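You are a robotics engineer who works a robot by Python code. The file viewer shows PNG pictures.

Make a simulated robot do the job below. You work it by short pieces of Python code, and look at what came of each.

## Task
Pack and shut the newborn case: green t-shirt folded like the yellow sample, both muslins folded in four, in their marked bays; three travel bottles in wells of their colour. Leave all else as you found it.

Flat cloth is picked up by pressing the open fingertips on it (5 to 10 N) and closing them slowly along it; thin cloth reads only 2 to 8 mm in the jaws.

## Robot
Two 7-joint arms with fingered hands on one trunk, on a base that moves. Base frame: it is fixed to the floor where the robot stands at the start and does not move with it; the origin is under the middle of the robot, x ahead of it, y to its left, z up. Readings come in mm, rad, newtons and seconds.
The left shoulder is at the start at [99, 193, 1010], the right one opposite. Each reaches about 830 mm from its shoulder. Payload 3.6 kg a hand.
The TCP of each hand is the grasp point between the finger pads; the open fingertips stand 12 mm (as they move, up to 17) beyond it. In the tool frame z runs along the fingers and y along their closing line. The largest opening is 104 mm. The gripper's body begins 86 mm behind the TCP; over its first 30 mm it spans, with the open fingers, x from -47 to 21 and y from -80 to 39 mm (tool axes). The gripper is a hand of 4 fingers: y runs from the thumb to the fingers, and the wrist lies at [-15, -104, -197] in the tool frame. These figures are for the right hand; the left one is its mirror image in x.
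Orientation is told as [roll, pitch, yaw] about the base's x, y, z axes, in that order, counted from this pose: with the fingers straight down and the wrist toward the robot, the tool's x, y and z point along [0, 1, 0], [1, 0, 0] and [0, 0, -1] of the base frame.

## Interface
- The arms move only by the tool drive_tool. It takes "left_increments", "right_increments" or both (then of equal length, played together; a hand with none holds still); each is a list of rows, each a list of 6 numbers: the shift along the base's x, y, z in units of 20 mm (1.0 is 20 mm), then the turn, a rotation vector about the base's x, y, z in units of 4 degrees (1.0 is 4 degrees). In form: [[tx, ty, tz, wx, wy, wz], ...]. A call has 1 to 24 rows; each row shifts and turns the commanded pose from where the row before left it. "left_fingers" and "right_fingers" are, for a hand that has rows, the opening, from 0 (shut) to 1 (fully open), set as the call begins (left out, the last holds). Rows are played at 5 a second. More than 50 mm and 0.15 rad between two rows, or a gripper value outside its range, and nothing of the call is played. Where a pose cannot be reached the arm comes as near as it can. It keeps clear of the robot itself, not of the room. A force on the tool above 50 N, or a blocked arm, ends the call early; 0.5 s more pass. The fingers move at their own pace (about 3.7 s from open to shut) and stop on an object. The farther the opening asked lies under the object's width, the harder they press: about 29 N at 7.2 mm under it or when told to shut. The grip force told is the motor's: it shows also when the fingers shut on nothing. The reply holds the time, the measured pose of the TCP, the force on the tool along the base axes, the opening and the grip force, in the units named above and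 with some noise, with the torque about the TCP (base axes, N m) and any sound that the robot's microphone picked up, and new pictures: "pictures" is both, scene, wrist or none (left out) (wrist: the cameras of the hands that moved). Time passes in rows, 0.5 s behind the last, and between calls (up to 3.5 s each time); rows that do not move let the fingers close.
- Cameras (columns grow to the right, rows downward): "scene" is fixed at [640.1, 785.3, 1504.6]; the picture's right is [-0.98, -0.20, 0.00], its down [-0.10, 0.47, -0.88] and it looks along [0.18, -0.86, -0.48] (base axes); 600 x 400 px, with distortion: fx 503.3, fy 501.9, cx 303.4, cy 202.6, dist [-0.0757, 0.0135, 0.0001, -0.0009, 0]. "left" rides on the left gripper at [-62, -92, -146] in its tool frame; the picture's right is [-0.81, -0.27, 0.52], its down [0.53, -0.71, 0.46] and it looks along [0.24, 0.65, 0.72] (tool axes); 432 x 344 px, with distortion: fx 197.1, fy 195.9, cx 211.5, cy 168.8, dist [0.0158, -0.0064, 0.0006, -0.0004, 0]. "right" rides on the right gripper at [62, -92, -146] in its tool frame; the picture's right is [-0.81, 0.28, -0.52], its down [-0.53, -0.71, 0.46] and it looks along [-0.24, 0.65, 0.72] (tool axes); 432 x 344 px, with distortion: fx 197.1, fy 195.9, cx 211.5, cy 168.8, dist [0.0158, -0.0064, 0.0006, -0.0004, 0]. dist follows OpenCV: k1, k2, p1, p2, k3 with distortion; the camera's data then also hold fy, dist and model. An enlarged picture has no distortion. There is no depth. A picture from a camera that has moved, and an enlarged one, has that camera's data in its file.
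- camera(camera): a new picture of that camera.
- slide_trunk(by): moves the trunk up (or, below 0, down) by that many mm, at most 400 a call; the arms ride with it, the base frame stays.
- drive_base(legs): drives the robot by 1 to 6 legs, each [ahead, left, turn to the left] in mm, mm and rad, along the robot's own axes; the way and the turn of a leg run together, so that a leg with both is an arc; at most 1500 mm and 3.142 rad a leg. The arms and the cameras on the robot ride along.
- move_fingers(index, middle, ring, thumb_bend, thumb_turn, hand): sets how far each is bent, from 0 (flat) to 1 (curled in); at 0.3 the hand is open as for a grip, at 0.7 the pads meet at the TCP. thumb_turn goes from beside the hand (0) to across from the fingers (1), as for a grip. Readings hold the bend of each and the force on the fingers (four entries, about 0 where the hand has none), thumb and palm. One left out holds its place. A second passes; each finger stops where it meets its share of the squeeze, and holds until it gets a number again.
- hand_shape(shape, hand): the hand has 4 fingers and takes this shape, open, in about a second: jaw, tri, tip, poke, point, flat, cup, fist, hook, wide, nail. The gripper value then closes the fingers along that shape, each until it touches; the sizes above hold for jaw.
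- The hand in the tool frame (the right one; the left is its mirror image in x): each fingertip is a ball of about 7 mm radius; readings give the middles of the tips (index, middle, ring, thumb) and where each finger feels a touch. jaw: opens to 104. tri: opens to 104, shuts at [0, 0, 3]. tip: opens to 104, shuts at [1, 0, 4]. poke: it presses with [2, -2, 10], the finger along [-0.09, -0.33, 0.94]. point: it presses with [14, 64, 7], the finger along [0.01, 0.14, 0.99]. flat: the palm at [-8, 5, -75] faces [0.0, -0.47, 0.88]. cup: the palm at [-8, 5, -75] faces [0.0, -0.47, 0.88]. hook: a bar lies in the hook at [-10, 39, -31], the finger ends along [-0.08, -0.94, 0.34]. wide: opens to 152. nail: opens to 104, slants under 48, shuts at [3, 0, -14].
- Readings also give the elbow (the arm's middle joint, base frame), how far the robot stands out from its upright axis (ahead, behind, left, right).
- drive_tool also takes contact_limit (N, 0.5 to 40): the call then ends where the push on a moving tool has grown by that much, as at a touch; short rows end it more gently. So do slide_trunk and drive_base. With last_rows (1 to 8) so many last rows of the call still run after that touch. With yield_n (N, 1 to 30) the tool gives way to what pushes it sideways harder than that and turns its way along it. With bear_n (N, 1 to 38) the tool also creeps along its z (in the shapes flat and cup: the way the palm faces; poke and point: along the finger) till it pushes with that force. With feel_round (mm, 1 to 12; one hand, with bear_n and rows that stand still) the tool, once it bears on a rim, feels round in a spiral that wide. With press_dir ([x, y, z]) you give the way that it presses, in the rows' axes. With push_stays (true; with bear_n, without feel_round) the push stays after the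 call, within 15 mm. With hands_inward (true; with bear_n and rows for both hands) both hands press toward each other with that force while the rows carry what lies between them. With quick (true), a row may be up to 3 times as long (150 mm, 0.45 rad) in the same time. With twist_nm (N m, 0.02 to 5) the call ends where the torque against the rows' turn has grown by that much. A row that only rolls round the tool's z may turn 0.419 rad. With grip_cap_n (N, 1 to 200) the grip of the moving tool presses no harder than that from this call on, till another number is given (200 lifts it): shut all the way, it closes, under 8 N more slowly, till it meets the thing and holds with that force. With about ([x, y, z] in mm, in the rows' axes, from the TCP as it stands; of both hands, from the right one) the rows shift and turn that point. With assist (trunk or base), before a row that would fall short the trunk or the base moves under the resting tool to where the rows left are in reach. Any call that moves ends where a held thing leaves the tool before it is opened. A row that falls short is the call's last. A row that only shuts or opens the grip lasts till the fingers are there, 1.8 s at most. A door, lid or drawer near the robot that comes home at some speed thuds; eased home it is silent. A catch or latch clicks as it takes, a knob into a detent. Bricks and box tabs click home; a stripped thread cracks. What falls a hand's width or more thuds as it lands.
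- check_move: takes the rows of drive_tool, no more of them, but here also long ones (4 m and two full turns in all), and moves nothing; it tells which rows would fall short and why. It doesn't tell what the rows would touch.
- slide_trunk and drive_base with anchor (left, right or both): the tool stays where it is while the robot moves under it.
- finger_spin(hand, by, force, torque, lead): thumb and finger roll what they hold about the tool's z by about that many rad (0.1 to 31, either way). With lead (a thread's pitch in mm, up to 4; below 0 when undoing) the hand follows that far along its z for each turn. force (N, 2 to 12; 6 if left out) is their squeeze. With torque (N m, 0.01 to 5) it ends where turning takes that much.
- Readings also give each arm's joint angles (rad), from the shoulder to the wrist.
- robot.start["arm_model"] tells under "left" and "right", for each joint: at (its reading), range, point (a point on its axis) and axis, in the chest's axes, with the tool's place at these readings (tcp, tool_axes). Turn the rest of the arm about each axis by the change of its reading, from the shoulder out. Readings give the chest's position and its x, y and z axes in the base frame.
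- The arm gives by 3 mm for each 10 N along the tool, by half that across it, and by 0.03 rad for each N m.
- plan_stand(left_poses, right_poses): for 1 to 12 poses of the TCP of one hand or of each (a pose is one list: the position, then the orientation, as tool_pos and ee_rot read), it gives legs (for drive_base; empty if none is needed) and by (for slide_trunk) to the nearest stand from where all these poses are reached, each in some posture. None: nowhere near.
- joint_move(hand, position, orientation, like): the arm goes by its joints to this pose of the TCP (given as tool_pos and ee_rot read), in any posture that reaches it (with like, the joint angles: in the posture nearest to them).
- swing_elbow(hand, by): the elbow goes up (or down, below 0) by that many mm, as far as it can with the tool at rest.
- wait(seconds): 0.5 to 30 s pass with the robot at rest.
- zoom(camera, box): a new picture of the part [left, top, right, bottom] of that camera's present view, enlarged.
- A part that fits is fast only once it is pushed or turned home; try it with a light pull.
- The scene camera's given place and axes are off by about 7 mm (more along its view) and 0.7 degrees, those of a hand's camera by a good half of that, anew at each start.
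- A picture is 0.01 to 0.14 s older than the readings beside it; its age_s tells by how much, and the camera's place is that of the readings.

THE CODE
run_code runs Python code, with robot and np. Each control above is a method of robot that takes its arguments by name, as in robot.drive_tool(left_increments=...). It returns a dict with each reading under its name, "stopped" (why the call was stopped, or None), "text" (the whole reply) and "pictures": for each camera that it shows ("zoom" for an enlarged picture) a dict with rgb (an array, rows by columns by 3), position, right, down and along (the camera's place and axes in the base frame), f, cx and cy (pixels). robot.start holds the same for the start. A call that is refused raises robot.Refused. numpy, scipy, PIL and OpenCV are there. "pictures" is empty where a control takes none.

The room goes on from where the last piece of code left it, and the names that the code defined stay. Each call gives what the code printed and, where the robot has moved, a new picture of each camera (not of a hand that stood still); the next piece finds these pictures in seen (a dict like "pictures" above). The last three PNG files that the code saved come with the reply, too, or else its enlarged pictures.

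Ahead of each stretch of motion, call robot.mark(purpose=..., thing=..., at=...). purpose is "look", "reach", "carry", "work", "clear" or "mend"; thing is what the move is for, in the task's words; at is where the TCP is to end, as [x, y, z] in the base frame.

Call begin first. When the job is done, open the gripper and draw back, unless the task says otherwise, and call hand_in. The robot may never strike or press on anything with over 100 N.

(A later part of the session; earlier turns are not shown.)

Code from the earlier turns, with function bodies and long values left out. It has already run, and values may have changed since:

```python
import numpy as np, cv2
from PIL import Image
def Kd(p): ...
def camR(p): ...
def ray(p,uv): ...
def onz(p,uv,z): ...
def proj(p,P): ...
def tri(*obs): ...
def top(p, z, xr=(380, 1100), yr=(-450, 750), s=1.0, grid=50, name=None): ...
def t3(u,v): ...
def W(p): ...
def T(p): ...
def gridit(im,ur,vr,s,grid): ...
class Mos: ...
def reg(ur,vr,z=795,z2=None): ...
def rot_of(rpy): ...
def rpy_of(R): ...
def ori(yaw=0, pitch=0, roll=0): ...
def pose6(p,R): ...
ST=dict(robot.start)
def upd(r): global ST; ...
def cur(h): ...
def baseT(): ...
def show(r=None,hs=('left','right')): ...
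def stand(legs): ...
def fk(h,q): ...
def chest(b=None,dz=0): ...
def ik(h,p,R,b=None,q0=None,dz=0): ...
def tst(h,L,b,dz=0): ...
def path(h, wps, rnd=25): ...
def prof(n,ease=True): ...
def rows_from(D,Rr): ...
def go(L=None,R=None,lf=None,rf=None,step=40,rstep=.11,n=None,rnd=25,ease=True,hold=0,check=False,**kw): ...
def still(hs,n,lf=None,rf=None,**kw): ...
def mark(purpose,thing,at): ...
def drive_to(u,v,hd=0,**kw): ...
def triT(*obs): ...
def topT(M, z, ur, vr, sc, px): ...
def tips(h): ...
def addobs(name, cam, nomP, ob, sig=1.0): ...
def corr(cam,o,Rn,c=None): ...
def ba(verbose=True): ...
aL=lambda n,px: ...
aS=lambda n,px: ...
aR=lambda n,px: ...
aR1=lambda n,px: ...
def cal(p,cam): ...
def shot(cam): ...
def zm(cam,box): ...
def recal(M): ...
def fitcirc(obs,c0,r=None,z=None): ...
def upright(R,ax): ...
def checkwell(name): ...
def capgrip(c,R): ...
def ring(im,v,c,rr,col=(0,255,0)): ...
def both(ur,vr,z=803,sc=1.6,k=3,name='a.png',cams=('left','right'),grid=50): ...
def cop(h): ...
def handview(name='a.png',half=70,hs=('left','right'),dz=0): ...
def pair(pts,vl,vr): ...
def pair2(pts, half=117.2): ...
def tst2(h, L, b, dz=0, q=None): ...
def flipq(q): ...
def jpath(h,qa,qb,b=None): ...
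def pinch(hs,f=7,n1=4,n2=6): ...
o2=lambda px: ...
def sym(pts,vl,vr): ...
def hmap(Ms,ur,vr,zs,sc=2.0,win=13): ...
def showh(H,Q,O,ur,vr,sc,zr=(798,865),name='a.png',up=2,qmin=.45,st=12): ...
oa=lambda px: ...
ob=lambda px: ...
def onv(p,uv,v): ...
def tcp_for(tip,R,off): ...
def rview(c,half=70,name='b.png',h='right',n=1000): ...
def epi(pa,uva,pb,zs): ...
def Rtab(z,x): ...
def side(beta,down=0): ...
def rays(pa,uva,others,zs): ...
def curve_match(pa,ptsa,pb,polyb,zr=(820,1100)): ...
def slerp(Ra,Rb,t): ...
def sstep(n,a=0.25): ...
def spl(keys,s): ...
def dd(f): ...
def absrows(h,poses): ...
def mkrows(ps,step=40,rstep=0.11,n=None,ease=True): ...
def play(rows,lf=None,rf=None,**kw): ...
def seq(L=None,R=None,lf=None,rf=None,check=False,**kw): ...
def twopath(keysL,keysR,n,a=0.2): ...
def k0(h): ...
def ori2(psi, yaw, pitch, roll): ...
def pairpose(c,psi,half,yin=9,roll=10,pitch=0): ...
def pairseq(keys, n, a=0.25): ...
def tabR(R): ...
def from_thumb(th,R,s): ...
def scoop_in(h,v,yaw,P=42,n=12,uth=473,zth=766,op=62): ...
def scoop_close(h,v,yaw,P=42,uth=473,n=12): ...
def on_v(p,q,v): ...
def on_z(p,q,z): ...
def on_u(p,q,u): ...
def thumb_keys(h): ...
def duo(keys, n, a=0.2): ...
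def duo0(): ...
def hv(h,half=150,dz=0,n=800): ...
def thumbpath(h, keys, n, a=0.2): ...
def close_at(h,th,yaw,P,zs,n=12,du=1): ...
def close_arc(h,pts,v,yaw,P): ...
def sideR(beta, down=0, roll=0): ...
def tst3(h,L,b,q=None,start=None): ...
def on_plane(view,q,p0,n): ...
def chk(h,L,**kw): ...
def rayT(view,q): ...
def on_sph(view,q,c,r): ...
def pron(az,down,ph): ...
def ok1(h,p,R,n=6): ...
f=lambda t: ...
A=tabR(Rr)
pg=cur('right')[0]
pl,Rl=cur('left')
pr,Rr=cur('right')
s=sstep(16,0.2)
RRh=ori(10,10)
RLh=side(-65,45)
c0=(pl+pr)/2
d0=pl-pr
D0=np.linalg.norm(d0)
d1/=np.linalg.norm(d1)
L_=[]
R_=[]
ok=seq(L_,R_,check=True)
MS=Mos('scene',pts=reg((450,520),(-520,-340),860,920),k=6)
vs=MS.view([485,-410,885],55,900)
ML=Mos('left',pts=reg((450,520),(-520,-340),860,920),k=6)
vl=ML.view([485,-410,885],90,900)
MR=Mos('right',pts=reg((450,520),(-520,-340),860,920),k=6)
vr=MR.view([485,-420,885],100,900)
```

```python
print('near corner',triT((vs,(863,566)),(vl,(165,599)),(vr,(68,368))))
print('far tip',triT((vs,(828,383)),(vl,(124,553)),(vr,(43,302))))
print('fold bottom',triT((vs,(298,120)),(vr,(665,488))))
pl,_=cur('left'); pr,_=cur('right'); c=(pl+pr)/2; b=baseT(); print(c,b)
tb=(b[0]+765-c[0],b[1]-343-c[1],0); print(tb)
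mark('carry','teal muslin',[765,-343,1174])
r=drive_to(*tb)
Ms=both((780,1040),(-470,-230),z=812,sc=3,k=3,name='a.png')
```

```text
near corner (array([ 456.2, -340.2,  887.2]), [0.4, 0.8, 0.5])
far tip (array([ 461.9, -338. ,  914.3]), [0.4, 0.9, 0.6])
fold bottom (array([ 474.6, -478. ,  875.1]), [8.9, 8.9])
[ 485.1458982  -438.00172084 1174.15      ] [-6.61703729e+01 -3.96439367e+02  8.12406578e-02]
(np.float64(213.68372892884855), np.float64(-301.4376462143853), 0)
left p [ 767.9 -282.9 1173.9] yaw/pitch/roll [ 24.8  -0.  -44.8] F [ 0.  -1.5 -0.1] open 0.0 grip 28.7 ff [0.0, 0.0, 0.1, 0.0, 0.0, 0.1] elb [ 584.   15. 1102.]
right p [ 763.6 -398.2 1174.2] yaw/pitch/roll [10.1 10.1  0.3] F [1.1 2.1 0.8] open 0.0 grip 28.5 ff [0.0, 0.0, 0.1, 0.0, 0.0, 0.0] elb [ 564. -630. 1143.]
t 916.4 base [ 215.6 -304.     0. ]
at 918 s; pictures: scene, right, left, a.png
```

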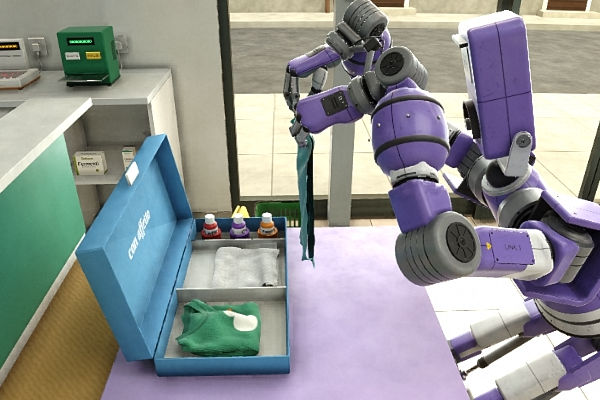

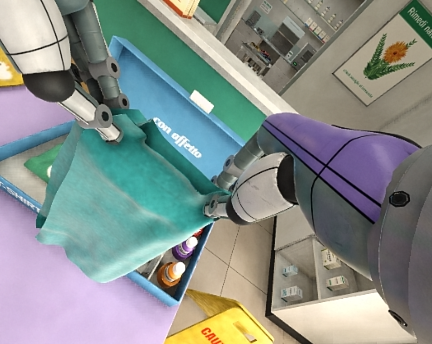

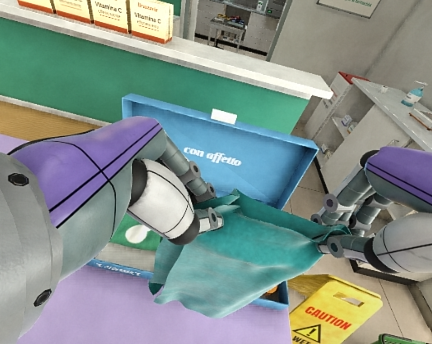

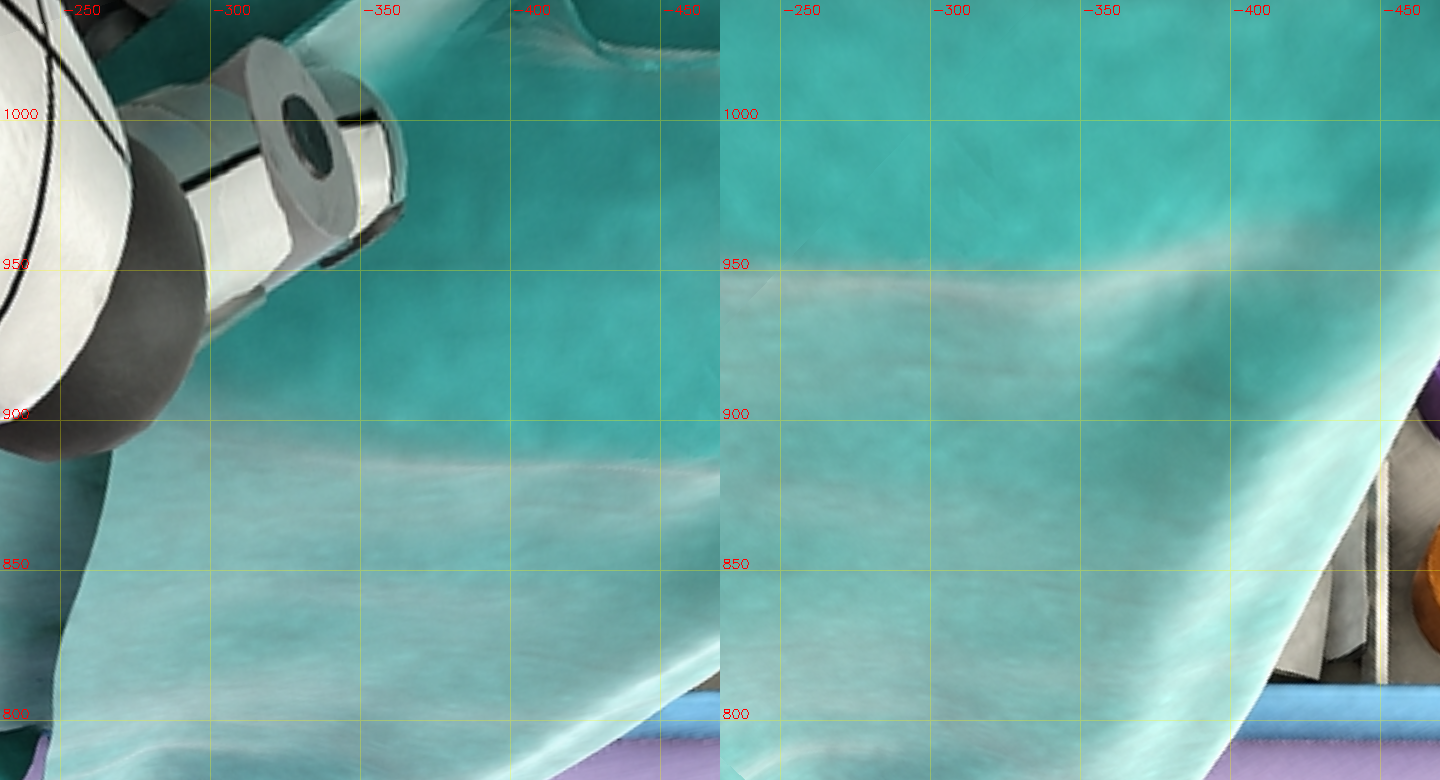

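```python
pl,Rl=cur('left'); pr,Rr=cur('right'); s=sstep(24,0.15); c0=(pl+pr)/2; d0=pl-pr
K=spl([[0,*c0,0,10,d0[0],d0[2]],[.2,776,-347,1110,0,8,0,-9],[.35,804,-348,1068,0,8,-2,-9],[.53,864,-348,1028,.2,10,-4,-7],[.72,932,-347,990,.5,13,-6,-5],[.88,994,-346,963,.8,16,-7,-3],[1,1036,-346,947,1,18,-7,-3]],s)
RLe=side(-58,45)
L_=[(k[:3]+[k[5]/2,57.5,k[6]/2],slerp(Rl,RLe,float(np.clip(k[3],0,1)))) for k in K]; R_=[(k[:3]-[k[5]/2,57.5,k[6]/2],ori(10,k[4])) for k in K]
ok=seq(L_,R_,check=True)
if ok:
    mark('work','teal muslin',[1036,-346,947])
    r=seq(L_,R_)
    MS=Mos('scene',pts=reg((760,1050),(-450,-250),800,950),k=4); vs=MS.view([900,-343,840],170,1000); Image.fromarray(vs['rgb']).save('b.png')
    Ms=both((780,1040),(-460,-235),z=815,sc=3,k=3,name='a.png')
```

```text
left 24 max step 20.2 max rot 0.012
right 24 max step 20.9 max rot 0.016
every row is in reach
left p [1032.3 -288.7  946. ] yaw/pitch/roll [ 32.    0.2 -45. ] F [-0.1 -0.8 -0.4] open 0.0 grip 28.7 ff [0.0, 0.0, 0.0, 0.1, 0.1, 0.1] elb [624. -73. 997.]
right p [1039.1 -403.3  948.6] yaw/pitch/roll [ 9.9 17.8  0.1] F [1.4 1.2 1. ] open 0.0 grip 28.7 ff [0.0, 0.1, 0.0, 0.0, 0.1, 0.0] elb [ 623. -546. 1027.]
t 924.2 base [ 215.9 -303.9    0. ]
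  > left joints allow a turn about the tool's z of: [0.698, -0.524]
  > right joints allow a turn about the tool's z of: [0.873, -0.349]
at 924 s; pictures: scene, right, left, b.png, a.png
```

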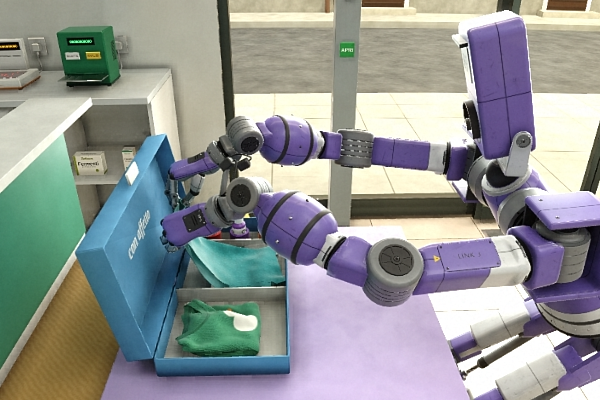

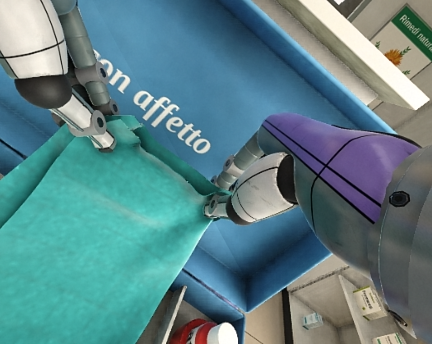

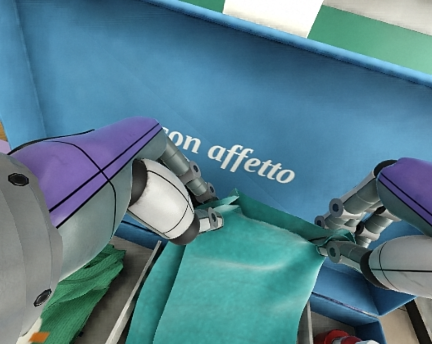

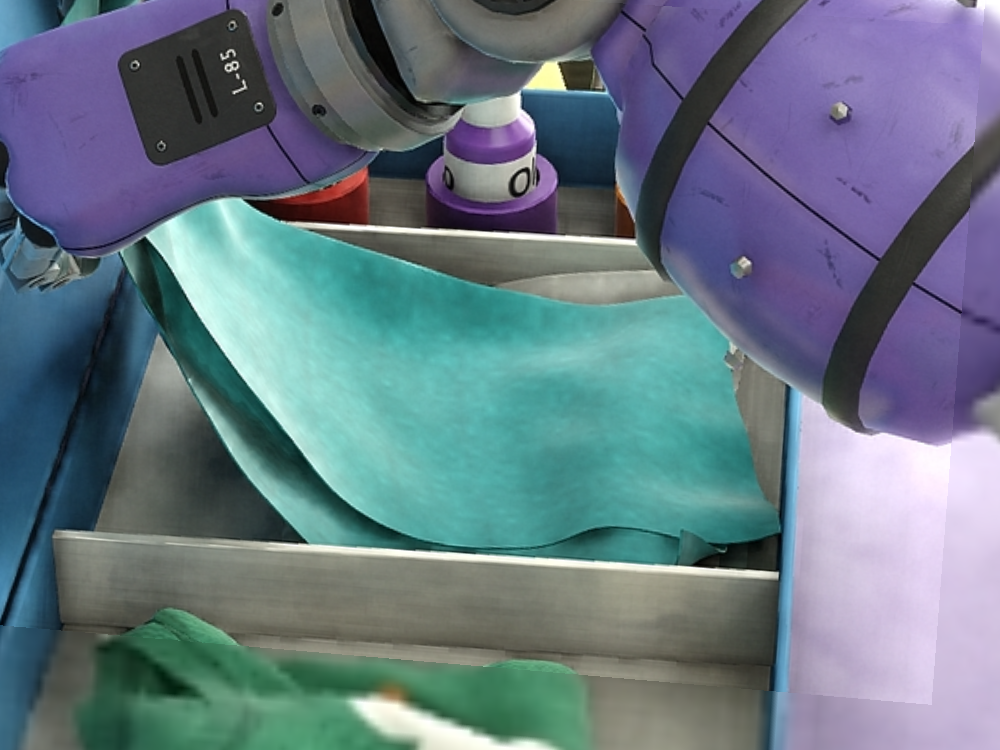

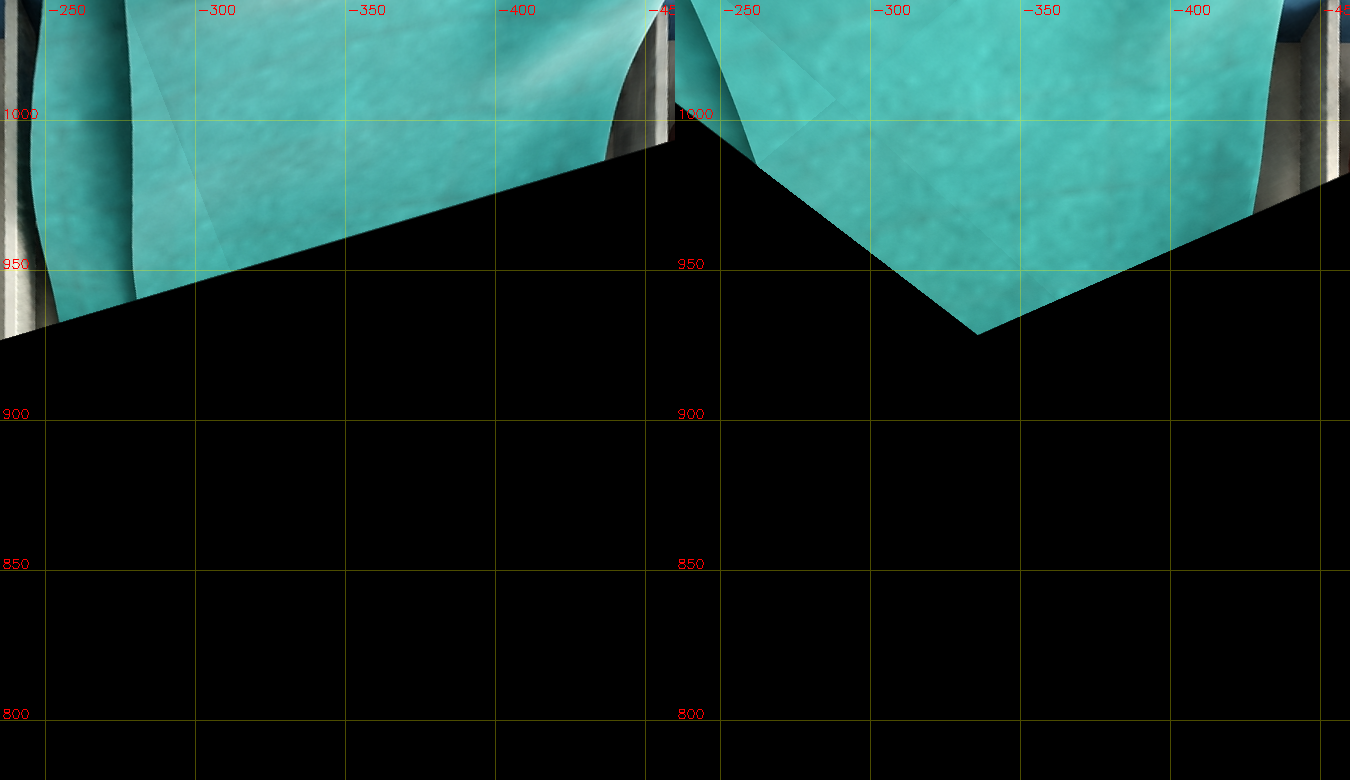

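```python
for nm,px in (('corner',(779,530)),('hem',(750,445)),('hem',(727,350)),('left up',(600,528)),('left up',(480,547)),('right',(690,295)),('right',(600,305)),('ear',(683,531)),('ear',(724,550)),('low left',(560,557))): print(nm,[on_z(vs,px,z).round(0).tolist() for z in (812,820)])
```

```text
corner [[803.0, -302.0, 812.0], [803.0, -291.0, 820.0]]
hem [[814.0, -349.0, 812.0], [814.0, -338.0, 820.0]]
hem [[824.0, -406.0, 812.0], [824.0, -394.0, 820.0]]
left up [[862.0, -297.0, 812.0], [862.0, -287.0, 820.0]]
left up [[901.0, -283.0, 812.0], [900.0, -273.0, 820.0]]
right [[839.0, -441.0, 812.0], [839.0, -428.0, 820.0]]
right [[871.0, -431.0, 812.0], [871.0, -419.0, 820.0]]
ear [[835.0, -298.0, 812.0], [834.0, -288.0, 820.0]]
ear [[821.0, -289.0, 812.0], [821.0, -279.0, 820.0]]
low left [[874.0, -280.0, 812.0], [874.0, -270.0, 820.0]]
at 924 s; pictures: none, as the robot has not moved
```

```python
pl,Rl=cur('left'); pr,Rr=cur('right'); s=sstep(24,0.12); c0=(pl+pr)/2; d0=pl-pr
K=spl([[0,*c0,0,18,d0[0],d0[2]],[.12,1047,-346,948,0,18,6,-1],[.27,1010,-347,957,.08,16,2,-1],[.43,966,-349,953,.25,12,-3,-1],[.64,910,-351,923,.55,8,-8,-2],[.8,879,-352,887,.8,4,-11,-3],[.92,861,-352,862,.95,1,-13,-4],[1,851,-352,848,1,0,-14,-5]],s)
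RLe=ori(-80,24)
L_=[(k[:3]+[k[5]/2,57-1.5*k[3],k[6]/2],slerp(Rl,RLe,float(np.clip(k[3],0,1)))) for k in K]; R_=[(k[:3]-[k[5]/2,57-1.5*k[3],k[6]/2],ori(9,k[4])) for k in K]
print(L_[-1][0],R_[-1][0])
ok=seq(L_,R_,check=True)
if ok:
    mark('work','teal muslin',[851,-352,848])
    r=seq(L_,R_)
    MS=Mos('scene',pts=reg((760,1050),(-450,-250),800,950),k=4); vs=MS.view([900,-343,830],150,900); Image.fromarray(vs['rgb']).save('b.png')
    Ms=both((780,1040),(-460,-235),z=820,sc=3,k=3,name='a.png')
    handview('c.png',half=110)
```

```text
[ 844.  -296.5  845.5] [ 858.  -407.5  850.5]
left 24 max step 15.4 max rot 0.145
right 24 max step 14.2 max rot 0.022
every row is in reach
left p [ 843.5 -297.9  845.3] yaw/pitch/roll [-79.7  24.4  -0.1] F [ 1.1 -5.9  0.5] open 0.0 grip 28.5 ff [0.1, 0.1, 0.0, 0.0, 0.0, 0.0] elb [583.  21. 919.]
right p [ 857.2 -405.9  850.2] yaw/pitch/roll [ 9.3 -0.   0. ] F [-0.3  6.5 -0.2] open 0.0 grip 29.2 ff [0.1, 0.0, 0.0, 0.0, 0.0, 0.0] elb [ 582. -657.  976.]
t 929.5 base [ 215.9 -303.9    0. ]
  > left joints allow a turn about the tool's z of: [0.873, -3.665]
  > right joints allow a turn about the tool's z of: [2.094, -1.745]
at 930 s; pictures: scene, right, left, b.png, a.png, c.png
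```

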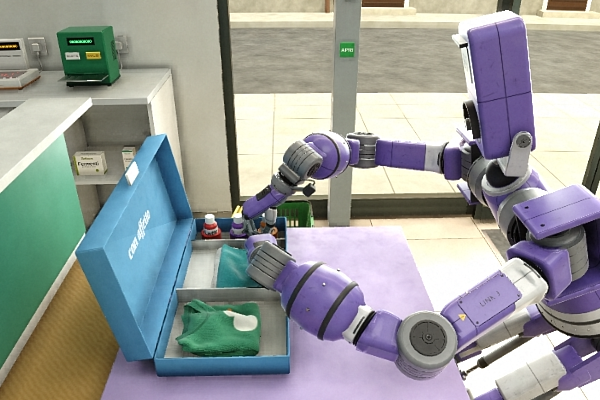

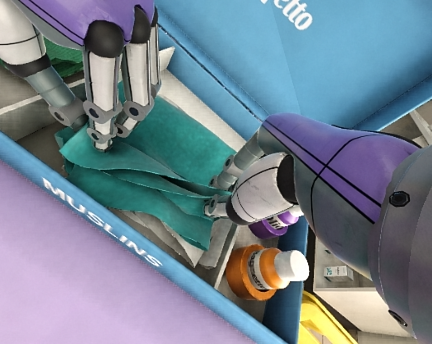

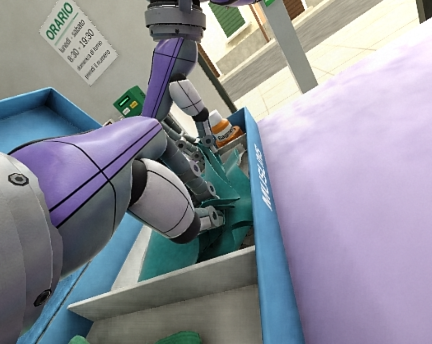

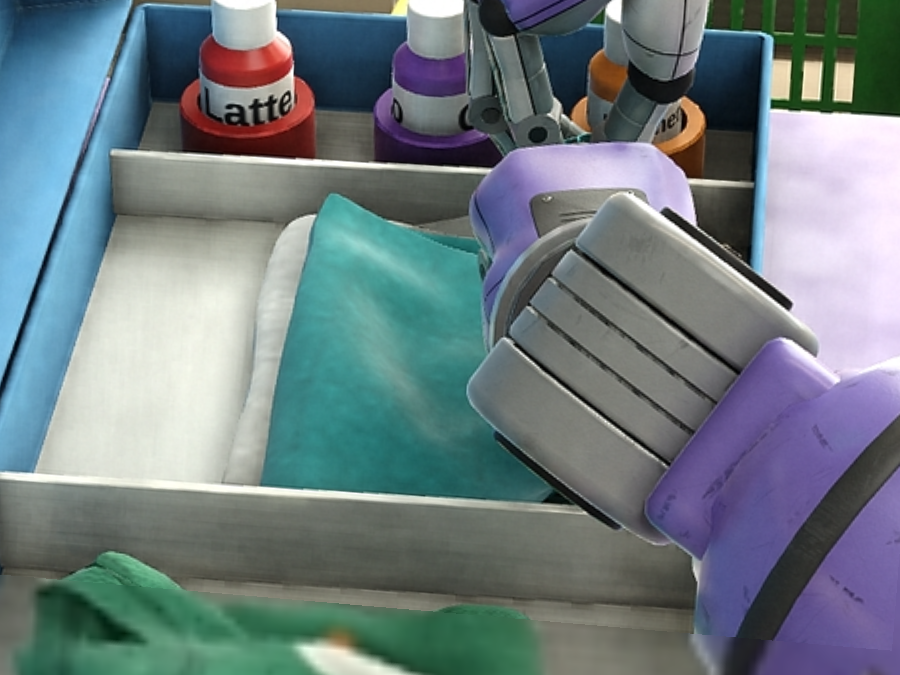

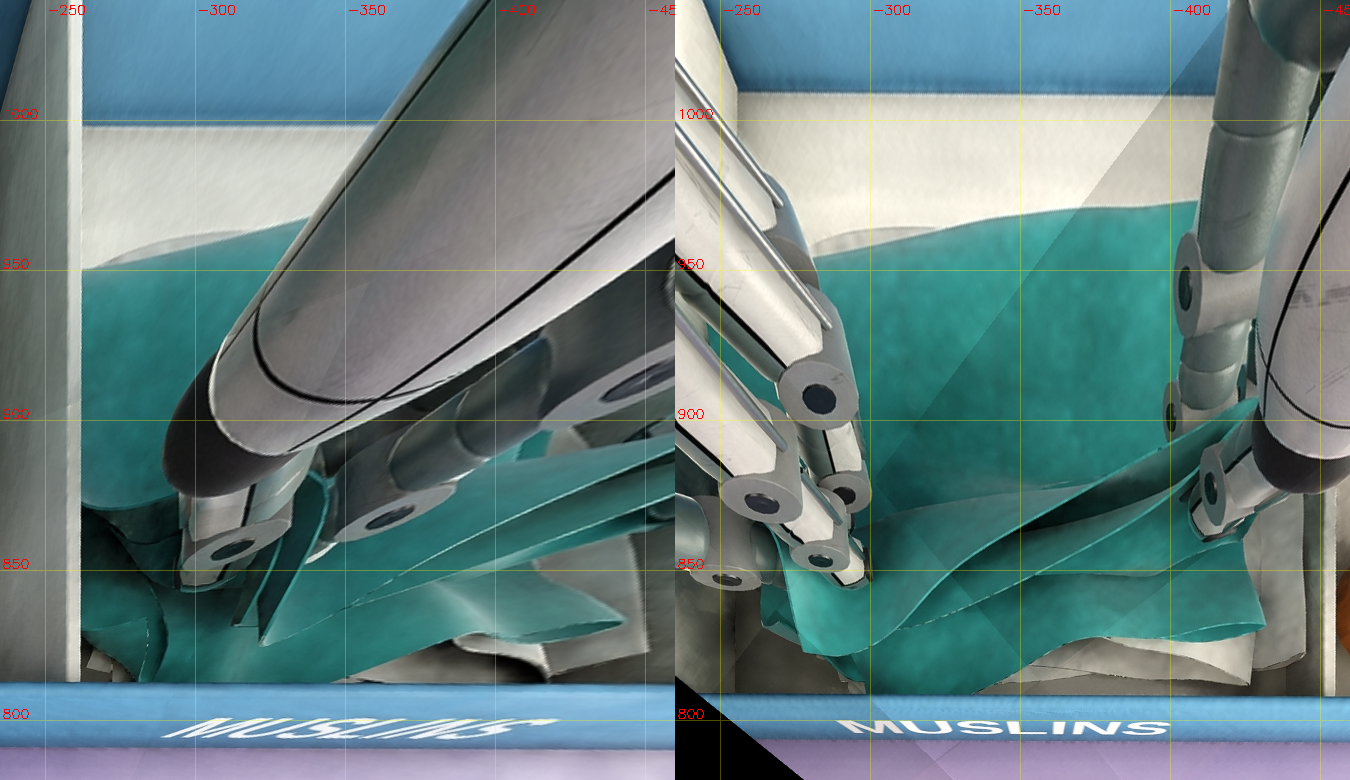

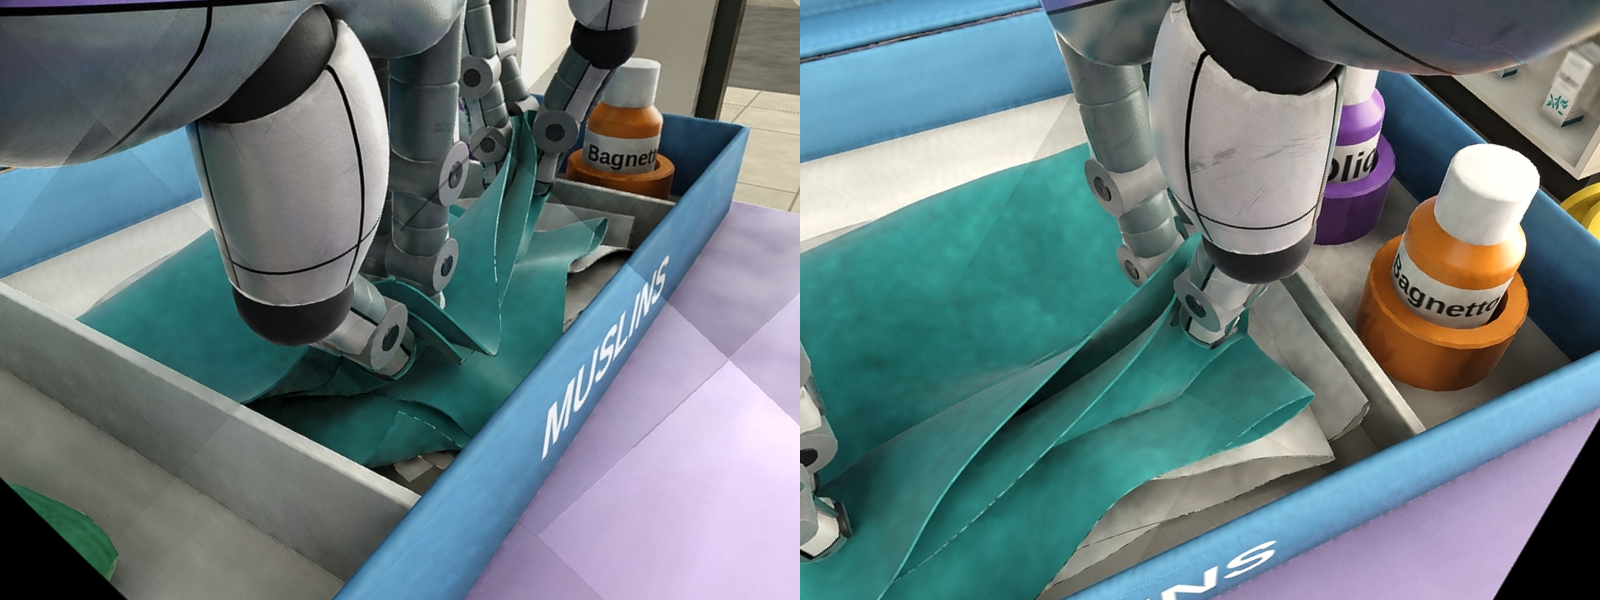

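```python
RL=cur('left')[1]; RR=cur('right')[1]
r=go(L=[([836,-301,840],RL)],R=[([852,-405,843],RR)],n=4)
if not r['stopped']:
    kl,kr=k0('left'),k0('right')
    KL=[kl,[.12,836,-304,840,-80,24,0],[.3,836,-302,841,-80,23,0],[.45,837,-291,853,-79,21,0],[.7,836,-269,900,-66,18,0],[1,815,-235,965,-40,15,0]]
    KR=[kr,[.12,852,-404,843,9,0,0],[.3,850,-404,843,9,0,0],[.45,847,-404,857,9,0,0],[.7,838,-408,908,12,4,0],[1,805,-440,970,18,10,0]]
    L_,R_=twopath(KL,KR,17,a=0.1)
    if seq(L_,R_,check=True):
        mark('clear','teal muslin',[815,-235,965])
        r=seq(L_,R_,lf=26,rf=26)
        MS=Mos('scene',pts=reg((760,1050),(-450,-250),800,950),k=4); vs=MS.view([900,-343,830],150,1000); Image.fromarray(vs['rgb']).save('b.png')
        Ms=both((780,1040),(-460,-235),z=820,sc=3,k=4,name='a.png')
```

```text
left p [ 836.6 -300.5  840. ] yaw/pitch/roll [-79.8  24.2   0. ] F [ 0.5 -2.8  0.7] open 0.0 grip 28.9 ff [0.0, 0.0, 0.0, 0.0, 0.0, 0.0] elb [580.  24. 915.]
right p [ 852.2 -405.9  843.5] yaw/pitch/roll [ 9.3 -0.  -0.2] F [ 0.2  3.5 -0.2] open 0.0 grip 29.1 ff [0.0, 0.0, 0.0, 0.1, 0.0, 0.0] elb [ 580. -660.  972.]
t 930.8 base [ 215.9 -303.9    0. ]
  > left joints allow a turn about the tool's z of: [1.047, -3.665]
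  > right joints allow a turn about the tool's z of: [2.094, -1.92]
left 17 max step 17.0 max rot 0.104
right 17 max step 17.6 max rot 0.033
every row is in reach
left p [ 814.1 -234.4  964.9] yaw/pitch/roll [-40.   15.   -0.3] F [-0.  -0.1 -0.2] open 25.5 grip 0.0 ff [0.1, 0.0, 0.0, 0.0, 0.1, 0.0] elb [ 553.   90. 1010.]
right p [ 806.  -440.3  969.6] yaw/pitch/roll [17.8 10.1  0.2] F [1.3 0.4 0.8] open 27.0 grip 0.0 ff [0.0, 0.0, 0.0, 0.0, 0.1, 0.0] elb [ 540. -714. 1013.]
t 935.5 base [ 215.9 -303.9    0. ]
  > left joints allow a turn about the tool's z of: [2.094, -3.316]
  > right joints allow a turn about the tool's z of: [2.793, -2.443]
at 936 s; pictures: scene, right, left, b.png, a.png
```

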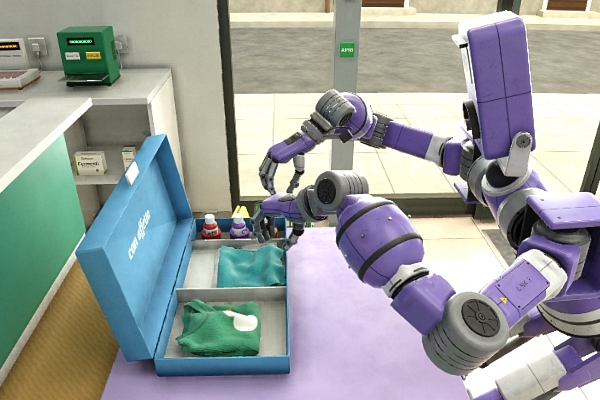

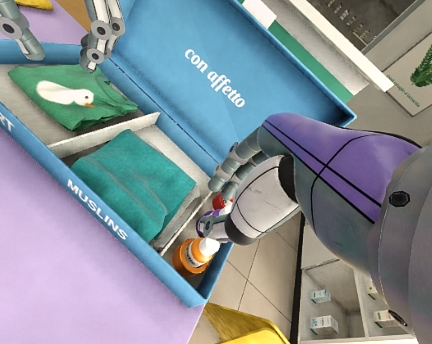

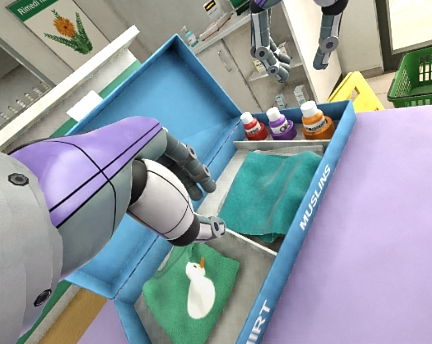

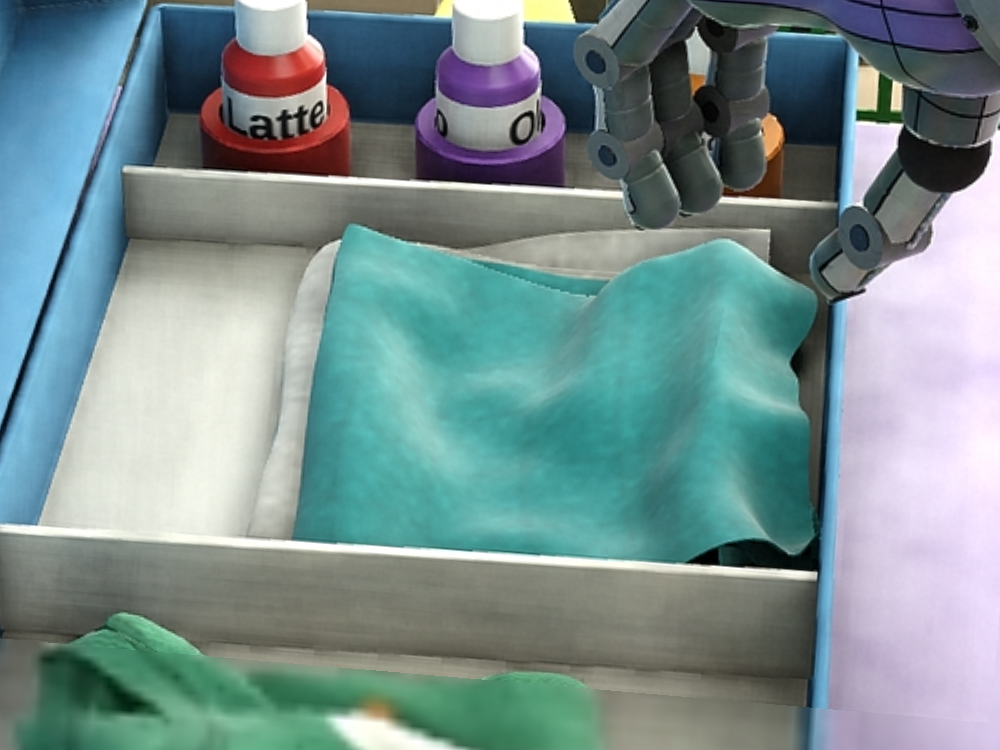

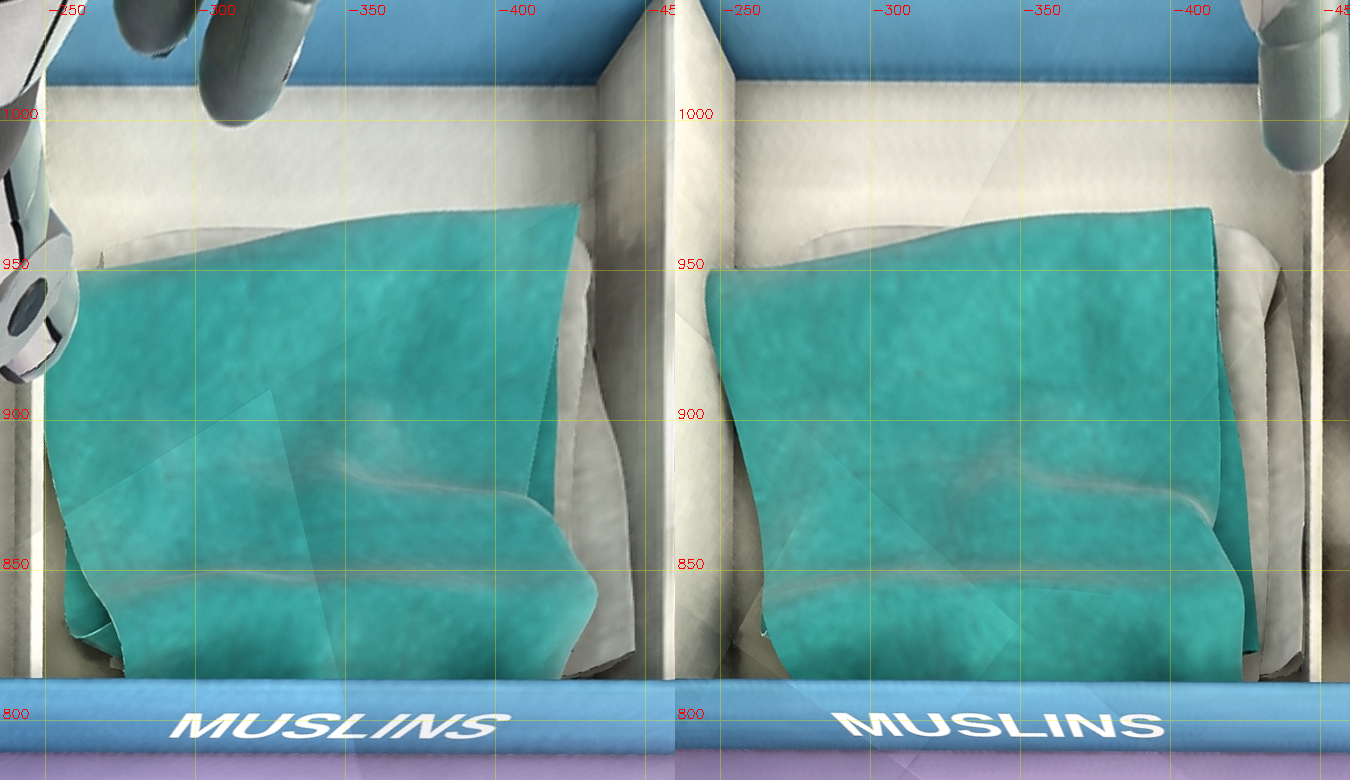

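```python
ML=Mos('left',pts=reg((800,990),(-450,-245),805,845),k=5); vl=ML.view([870,-350,820],120,1000)
MR=Mos('right',pts=reg((800,990),(-450,-245),805,845),k=5); vr=MR.view([870,-340,820],120,1000)
Image.fromarray(np.hstack([vl['rgb'],vr['rgb']])).save('a.png')
```

```text
at 936 s; pictures: a.png
```

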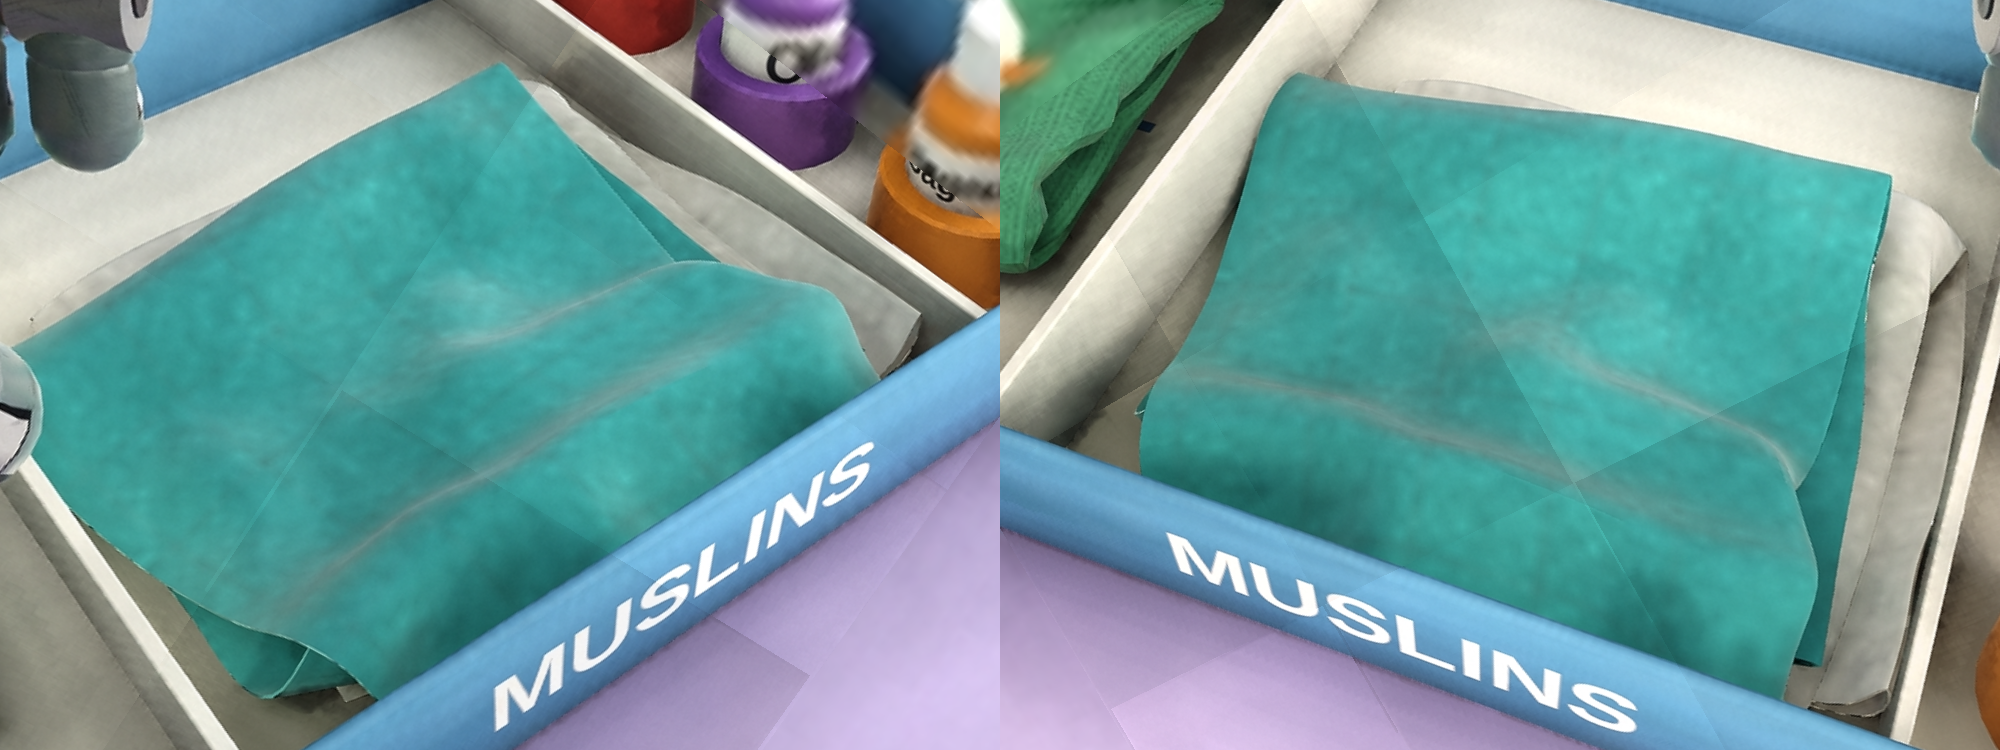

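```python
ur,vr_=(800,990),(-450,-245)
H,Q,O=hmap([ML,MR],ur,vr_,list(np.arange(802,850,1.0)),sc=2.0,win=21)
showh(H,Q,O,ur,vr_,2.0,zr=(800,850),name='a.png',up=2,qmin=.35,st=12)
```

```text
at 936 s; pictures: a.png
```

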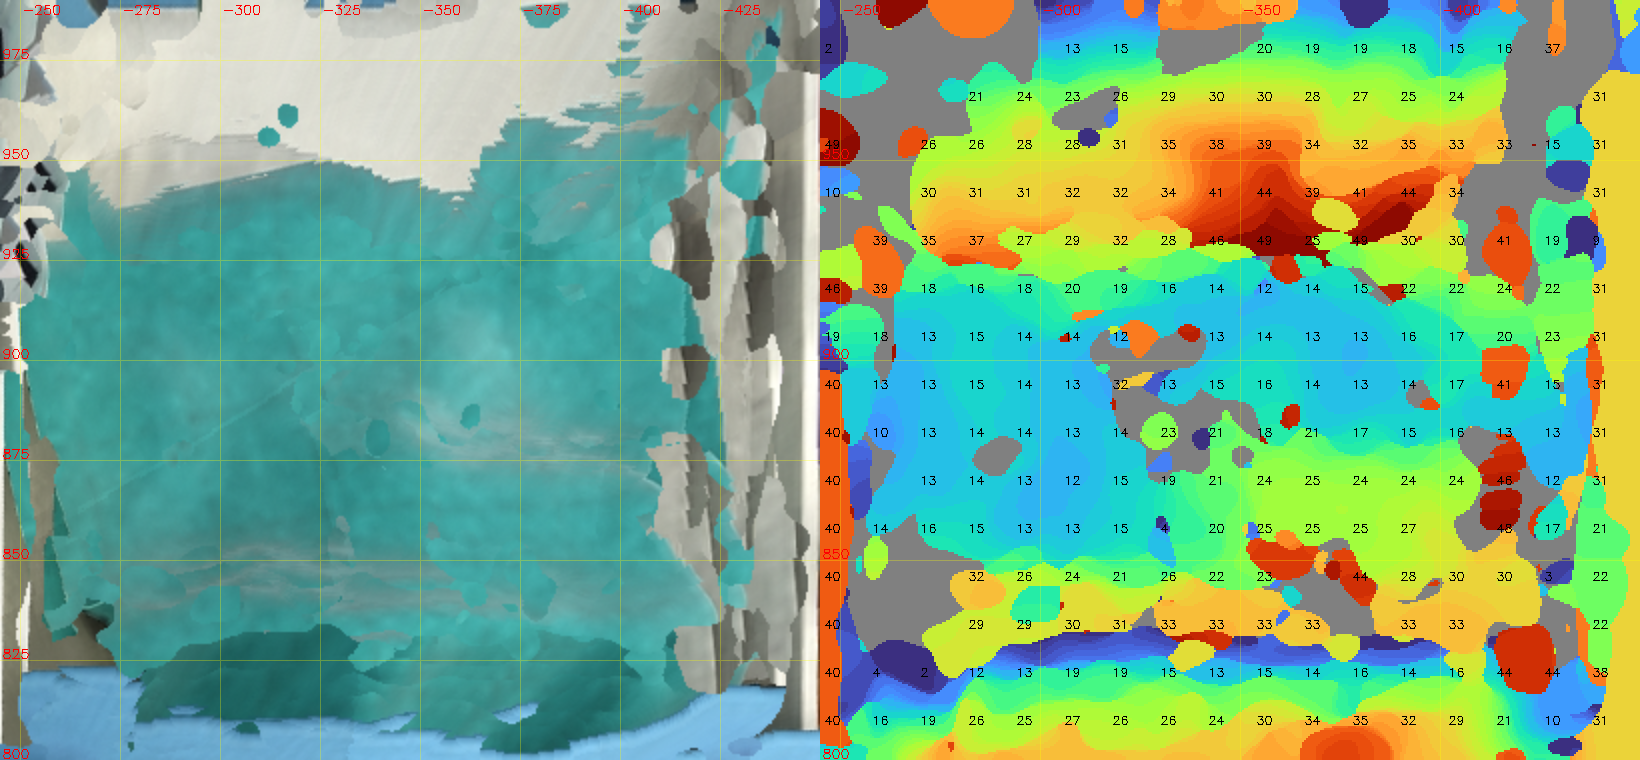

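```python
mark('work','teal muslin',[892,-346,824])
RL,RR=ori(-14,0),ori(10,0)
L=[([862,-278,890],RL),([874,-290,833],RL)]; Rr_=[([860,-405,895],RR),([874,-398,835],RR)]
rows=mkrows({'left':path('left',L,25),'right':path('right',Rr_,25)},26,.11,None,True)
t=robot.check_move(left_increments=rows['left'],right_increments=rows['right'])['text'].split('\n')[0]; print(t)
if t.startswith('every'):
    r=play(rows); show(r,('left','right'))
    if not r['stopped']:
        pl,_=cur('left'); pr,_=cur('right'); S=[0]*5+list(sstep(6,.3))
        r=seq([(pl+np.array([15,0,0])*t,RL) for t in S],[(pr+np.array([17,0,0])*t,RR) for t in S],bear_n=2)
        MS=Mos('scene',pts=reg((760,1050),(-450,-250),800,950),k=4); vs=MS.view([900,-343,830],150,1000); Image.fromarray(vs['rgb']).save('b.png')
        handview('c.png',half=110)
```

```text
every row is in reach
left p [ 873.6 -289.9  832.4] yaw/pitch/roll [-14.   -0.4   0.1] F [ 0.   0.4 -0.2] open 25.5 grip 0.1 ff [0.1, 0.1, 0.1, 0.0, 0.0, 0.0] elb [612. -18. 987.]
right p [ 874.2 -397.5  835.2] yaw/pitch/roll [10.1  0.2  0.1] F [0.5 0.6 0.1] open 27.0 grip 0.1 ff [0.1, 0.0, 0.1, 0.0, 0.0, 0.0] elb [ 588. -644.  969.]
t 937.6 base [ 215.9 -303.9    0. ]
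  > left joints allow a turn about the tool's z of: [1.396, -0.349]
  > right joints allow a turn about the tool's z of: [0.349, -1.571]
left p [ 888.8 -290.   822.5] yaw/pitch/roll [-14.    0.1   0.2] F [-0.   0.2 -0.5] open 25.5 grip 0.1 ff [0.0, 0.0, 0.0, 0.0, 0.0, 0.0] elb [613. -25. 982.]
right p [ 890.9 -398.1  826.5] yaw/pitch/roll [10.1 -0.4 -0.3] F [0.4 0.5 0. ] open 27.0 grip 0.0 ff [0.0, 0.0, 0.0, 0.1, 0.0, 0.1] elb [ 593. -633.  967.]
t 940.2 base [ 215.9 -303.9    0. ]
  > left joints allow a turn about the tool's z of: [1.396, -0.349]
  > right joints allow a turn about the tool's z of: [0.349, -1.396]
at 940 s; pictures: scene, right, left, b.png, c.png
```

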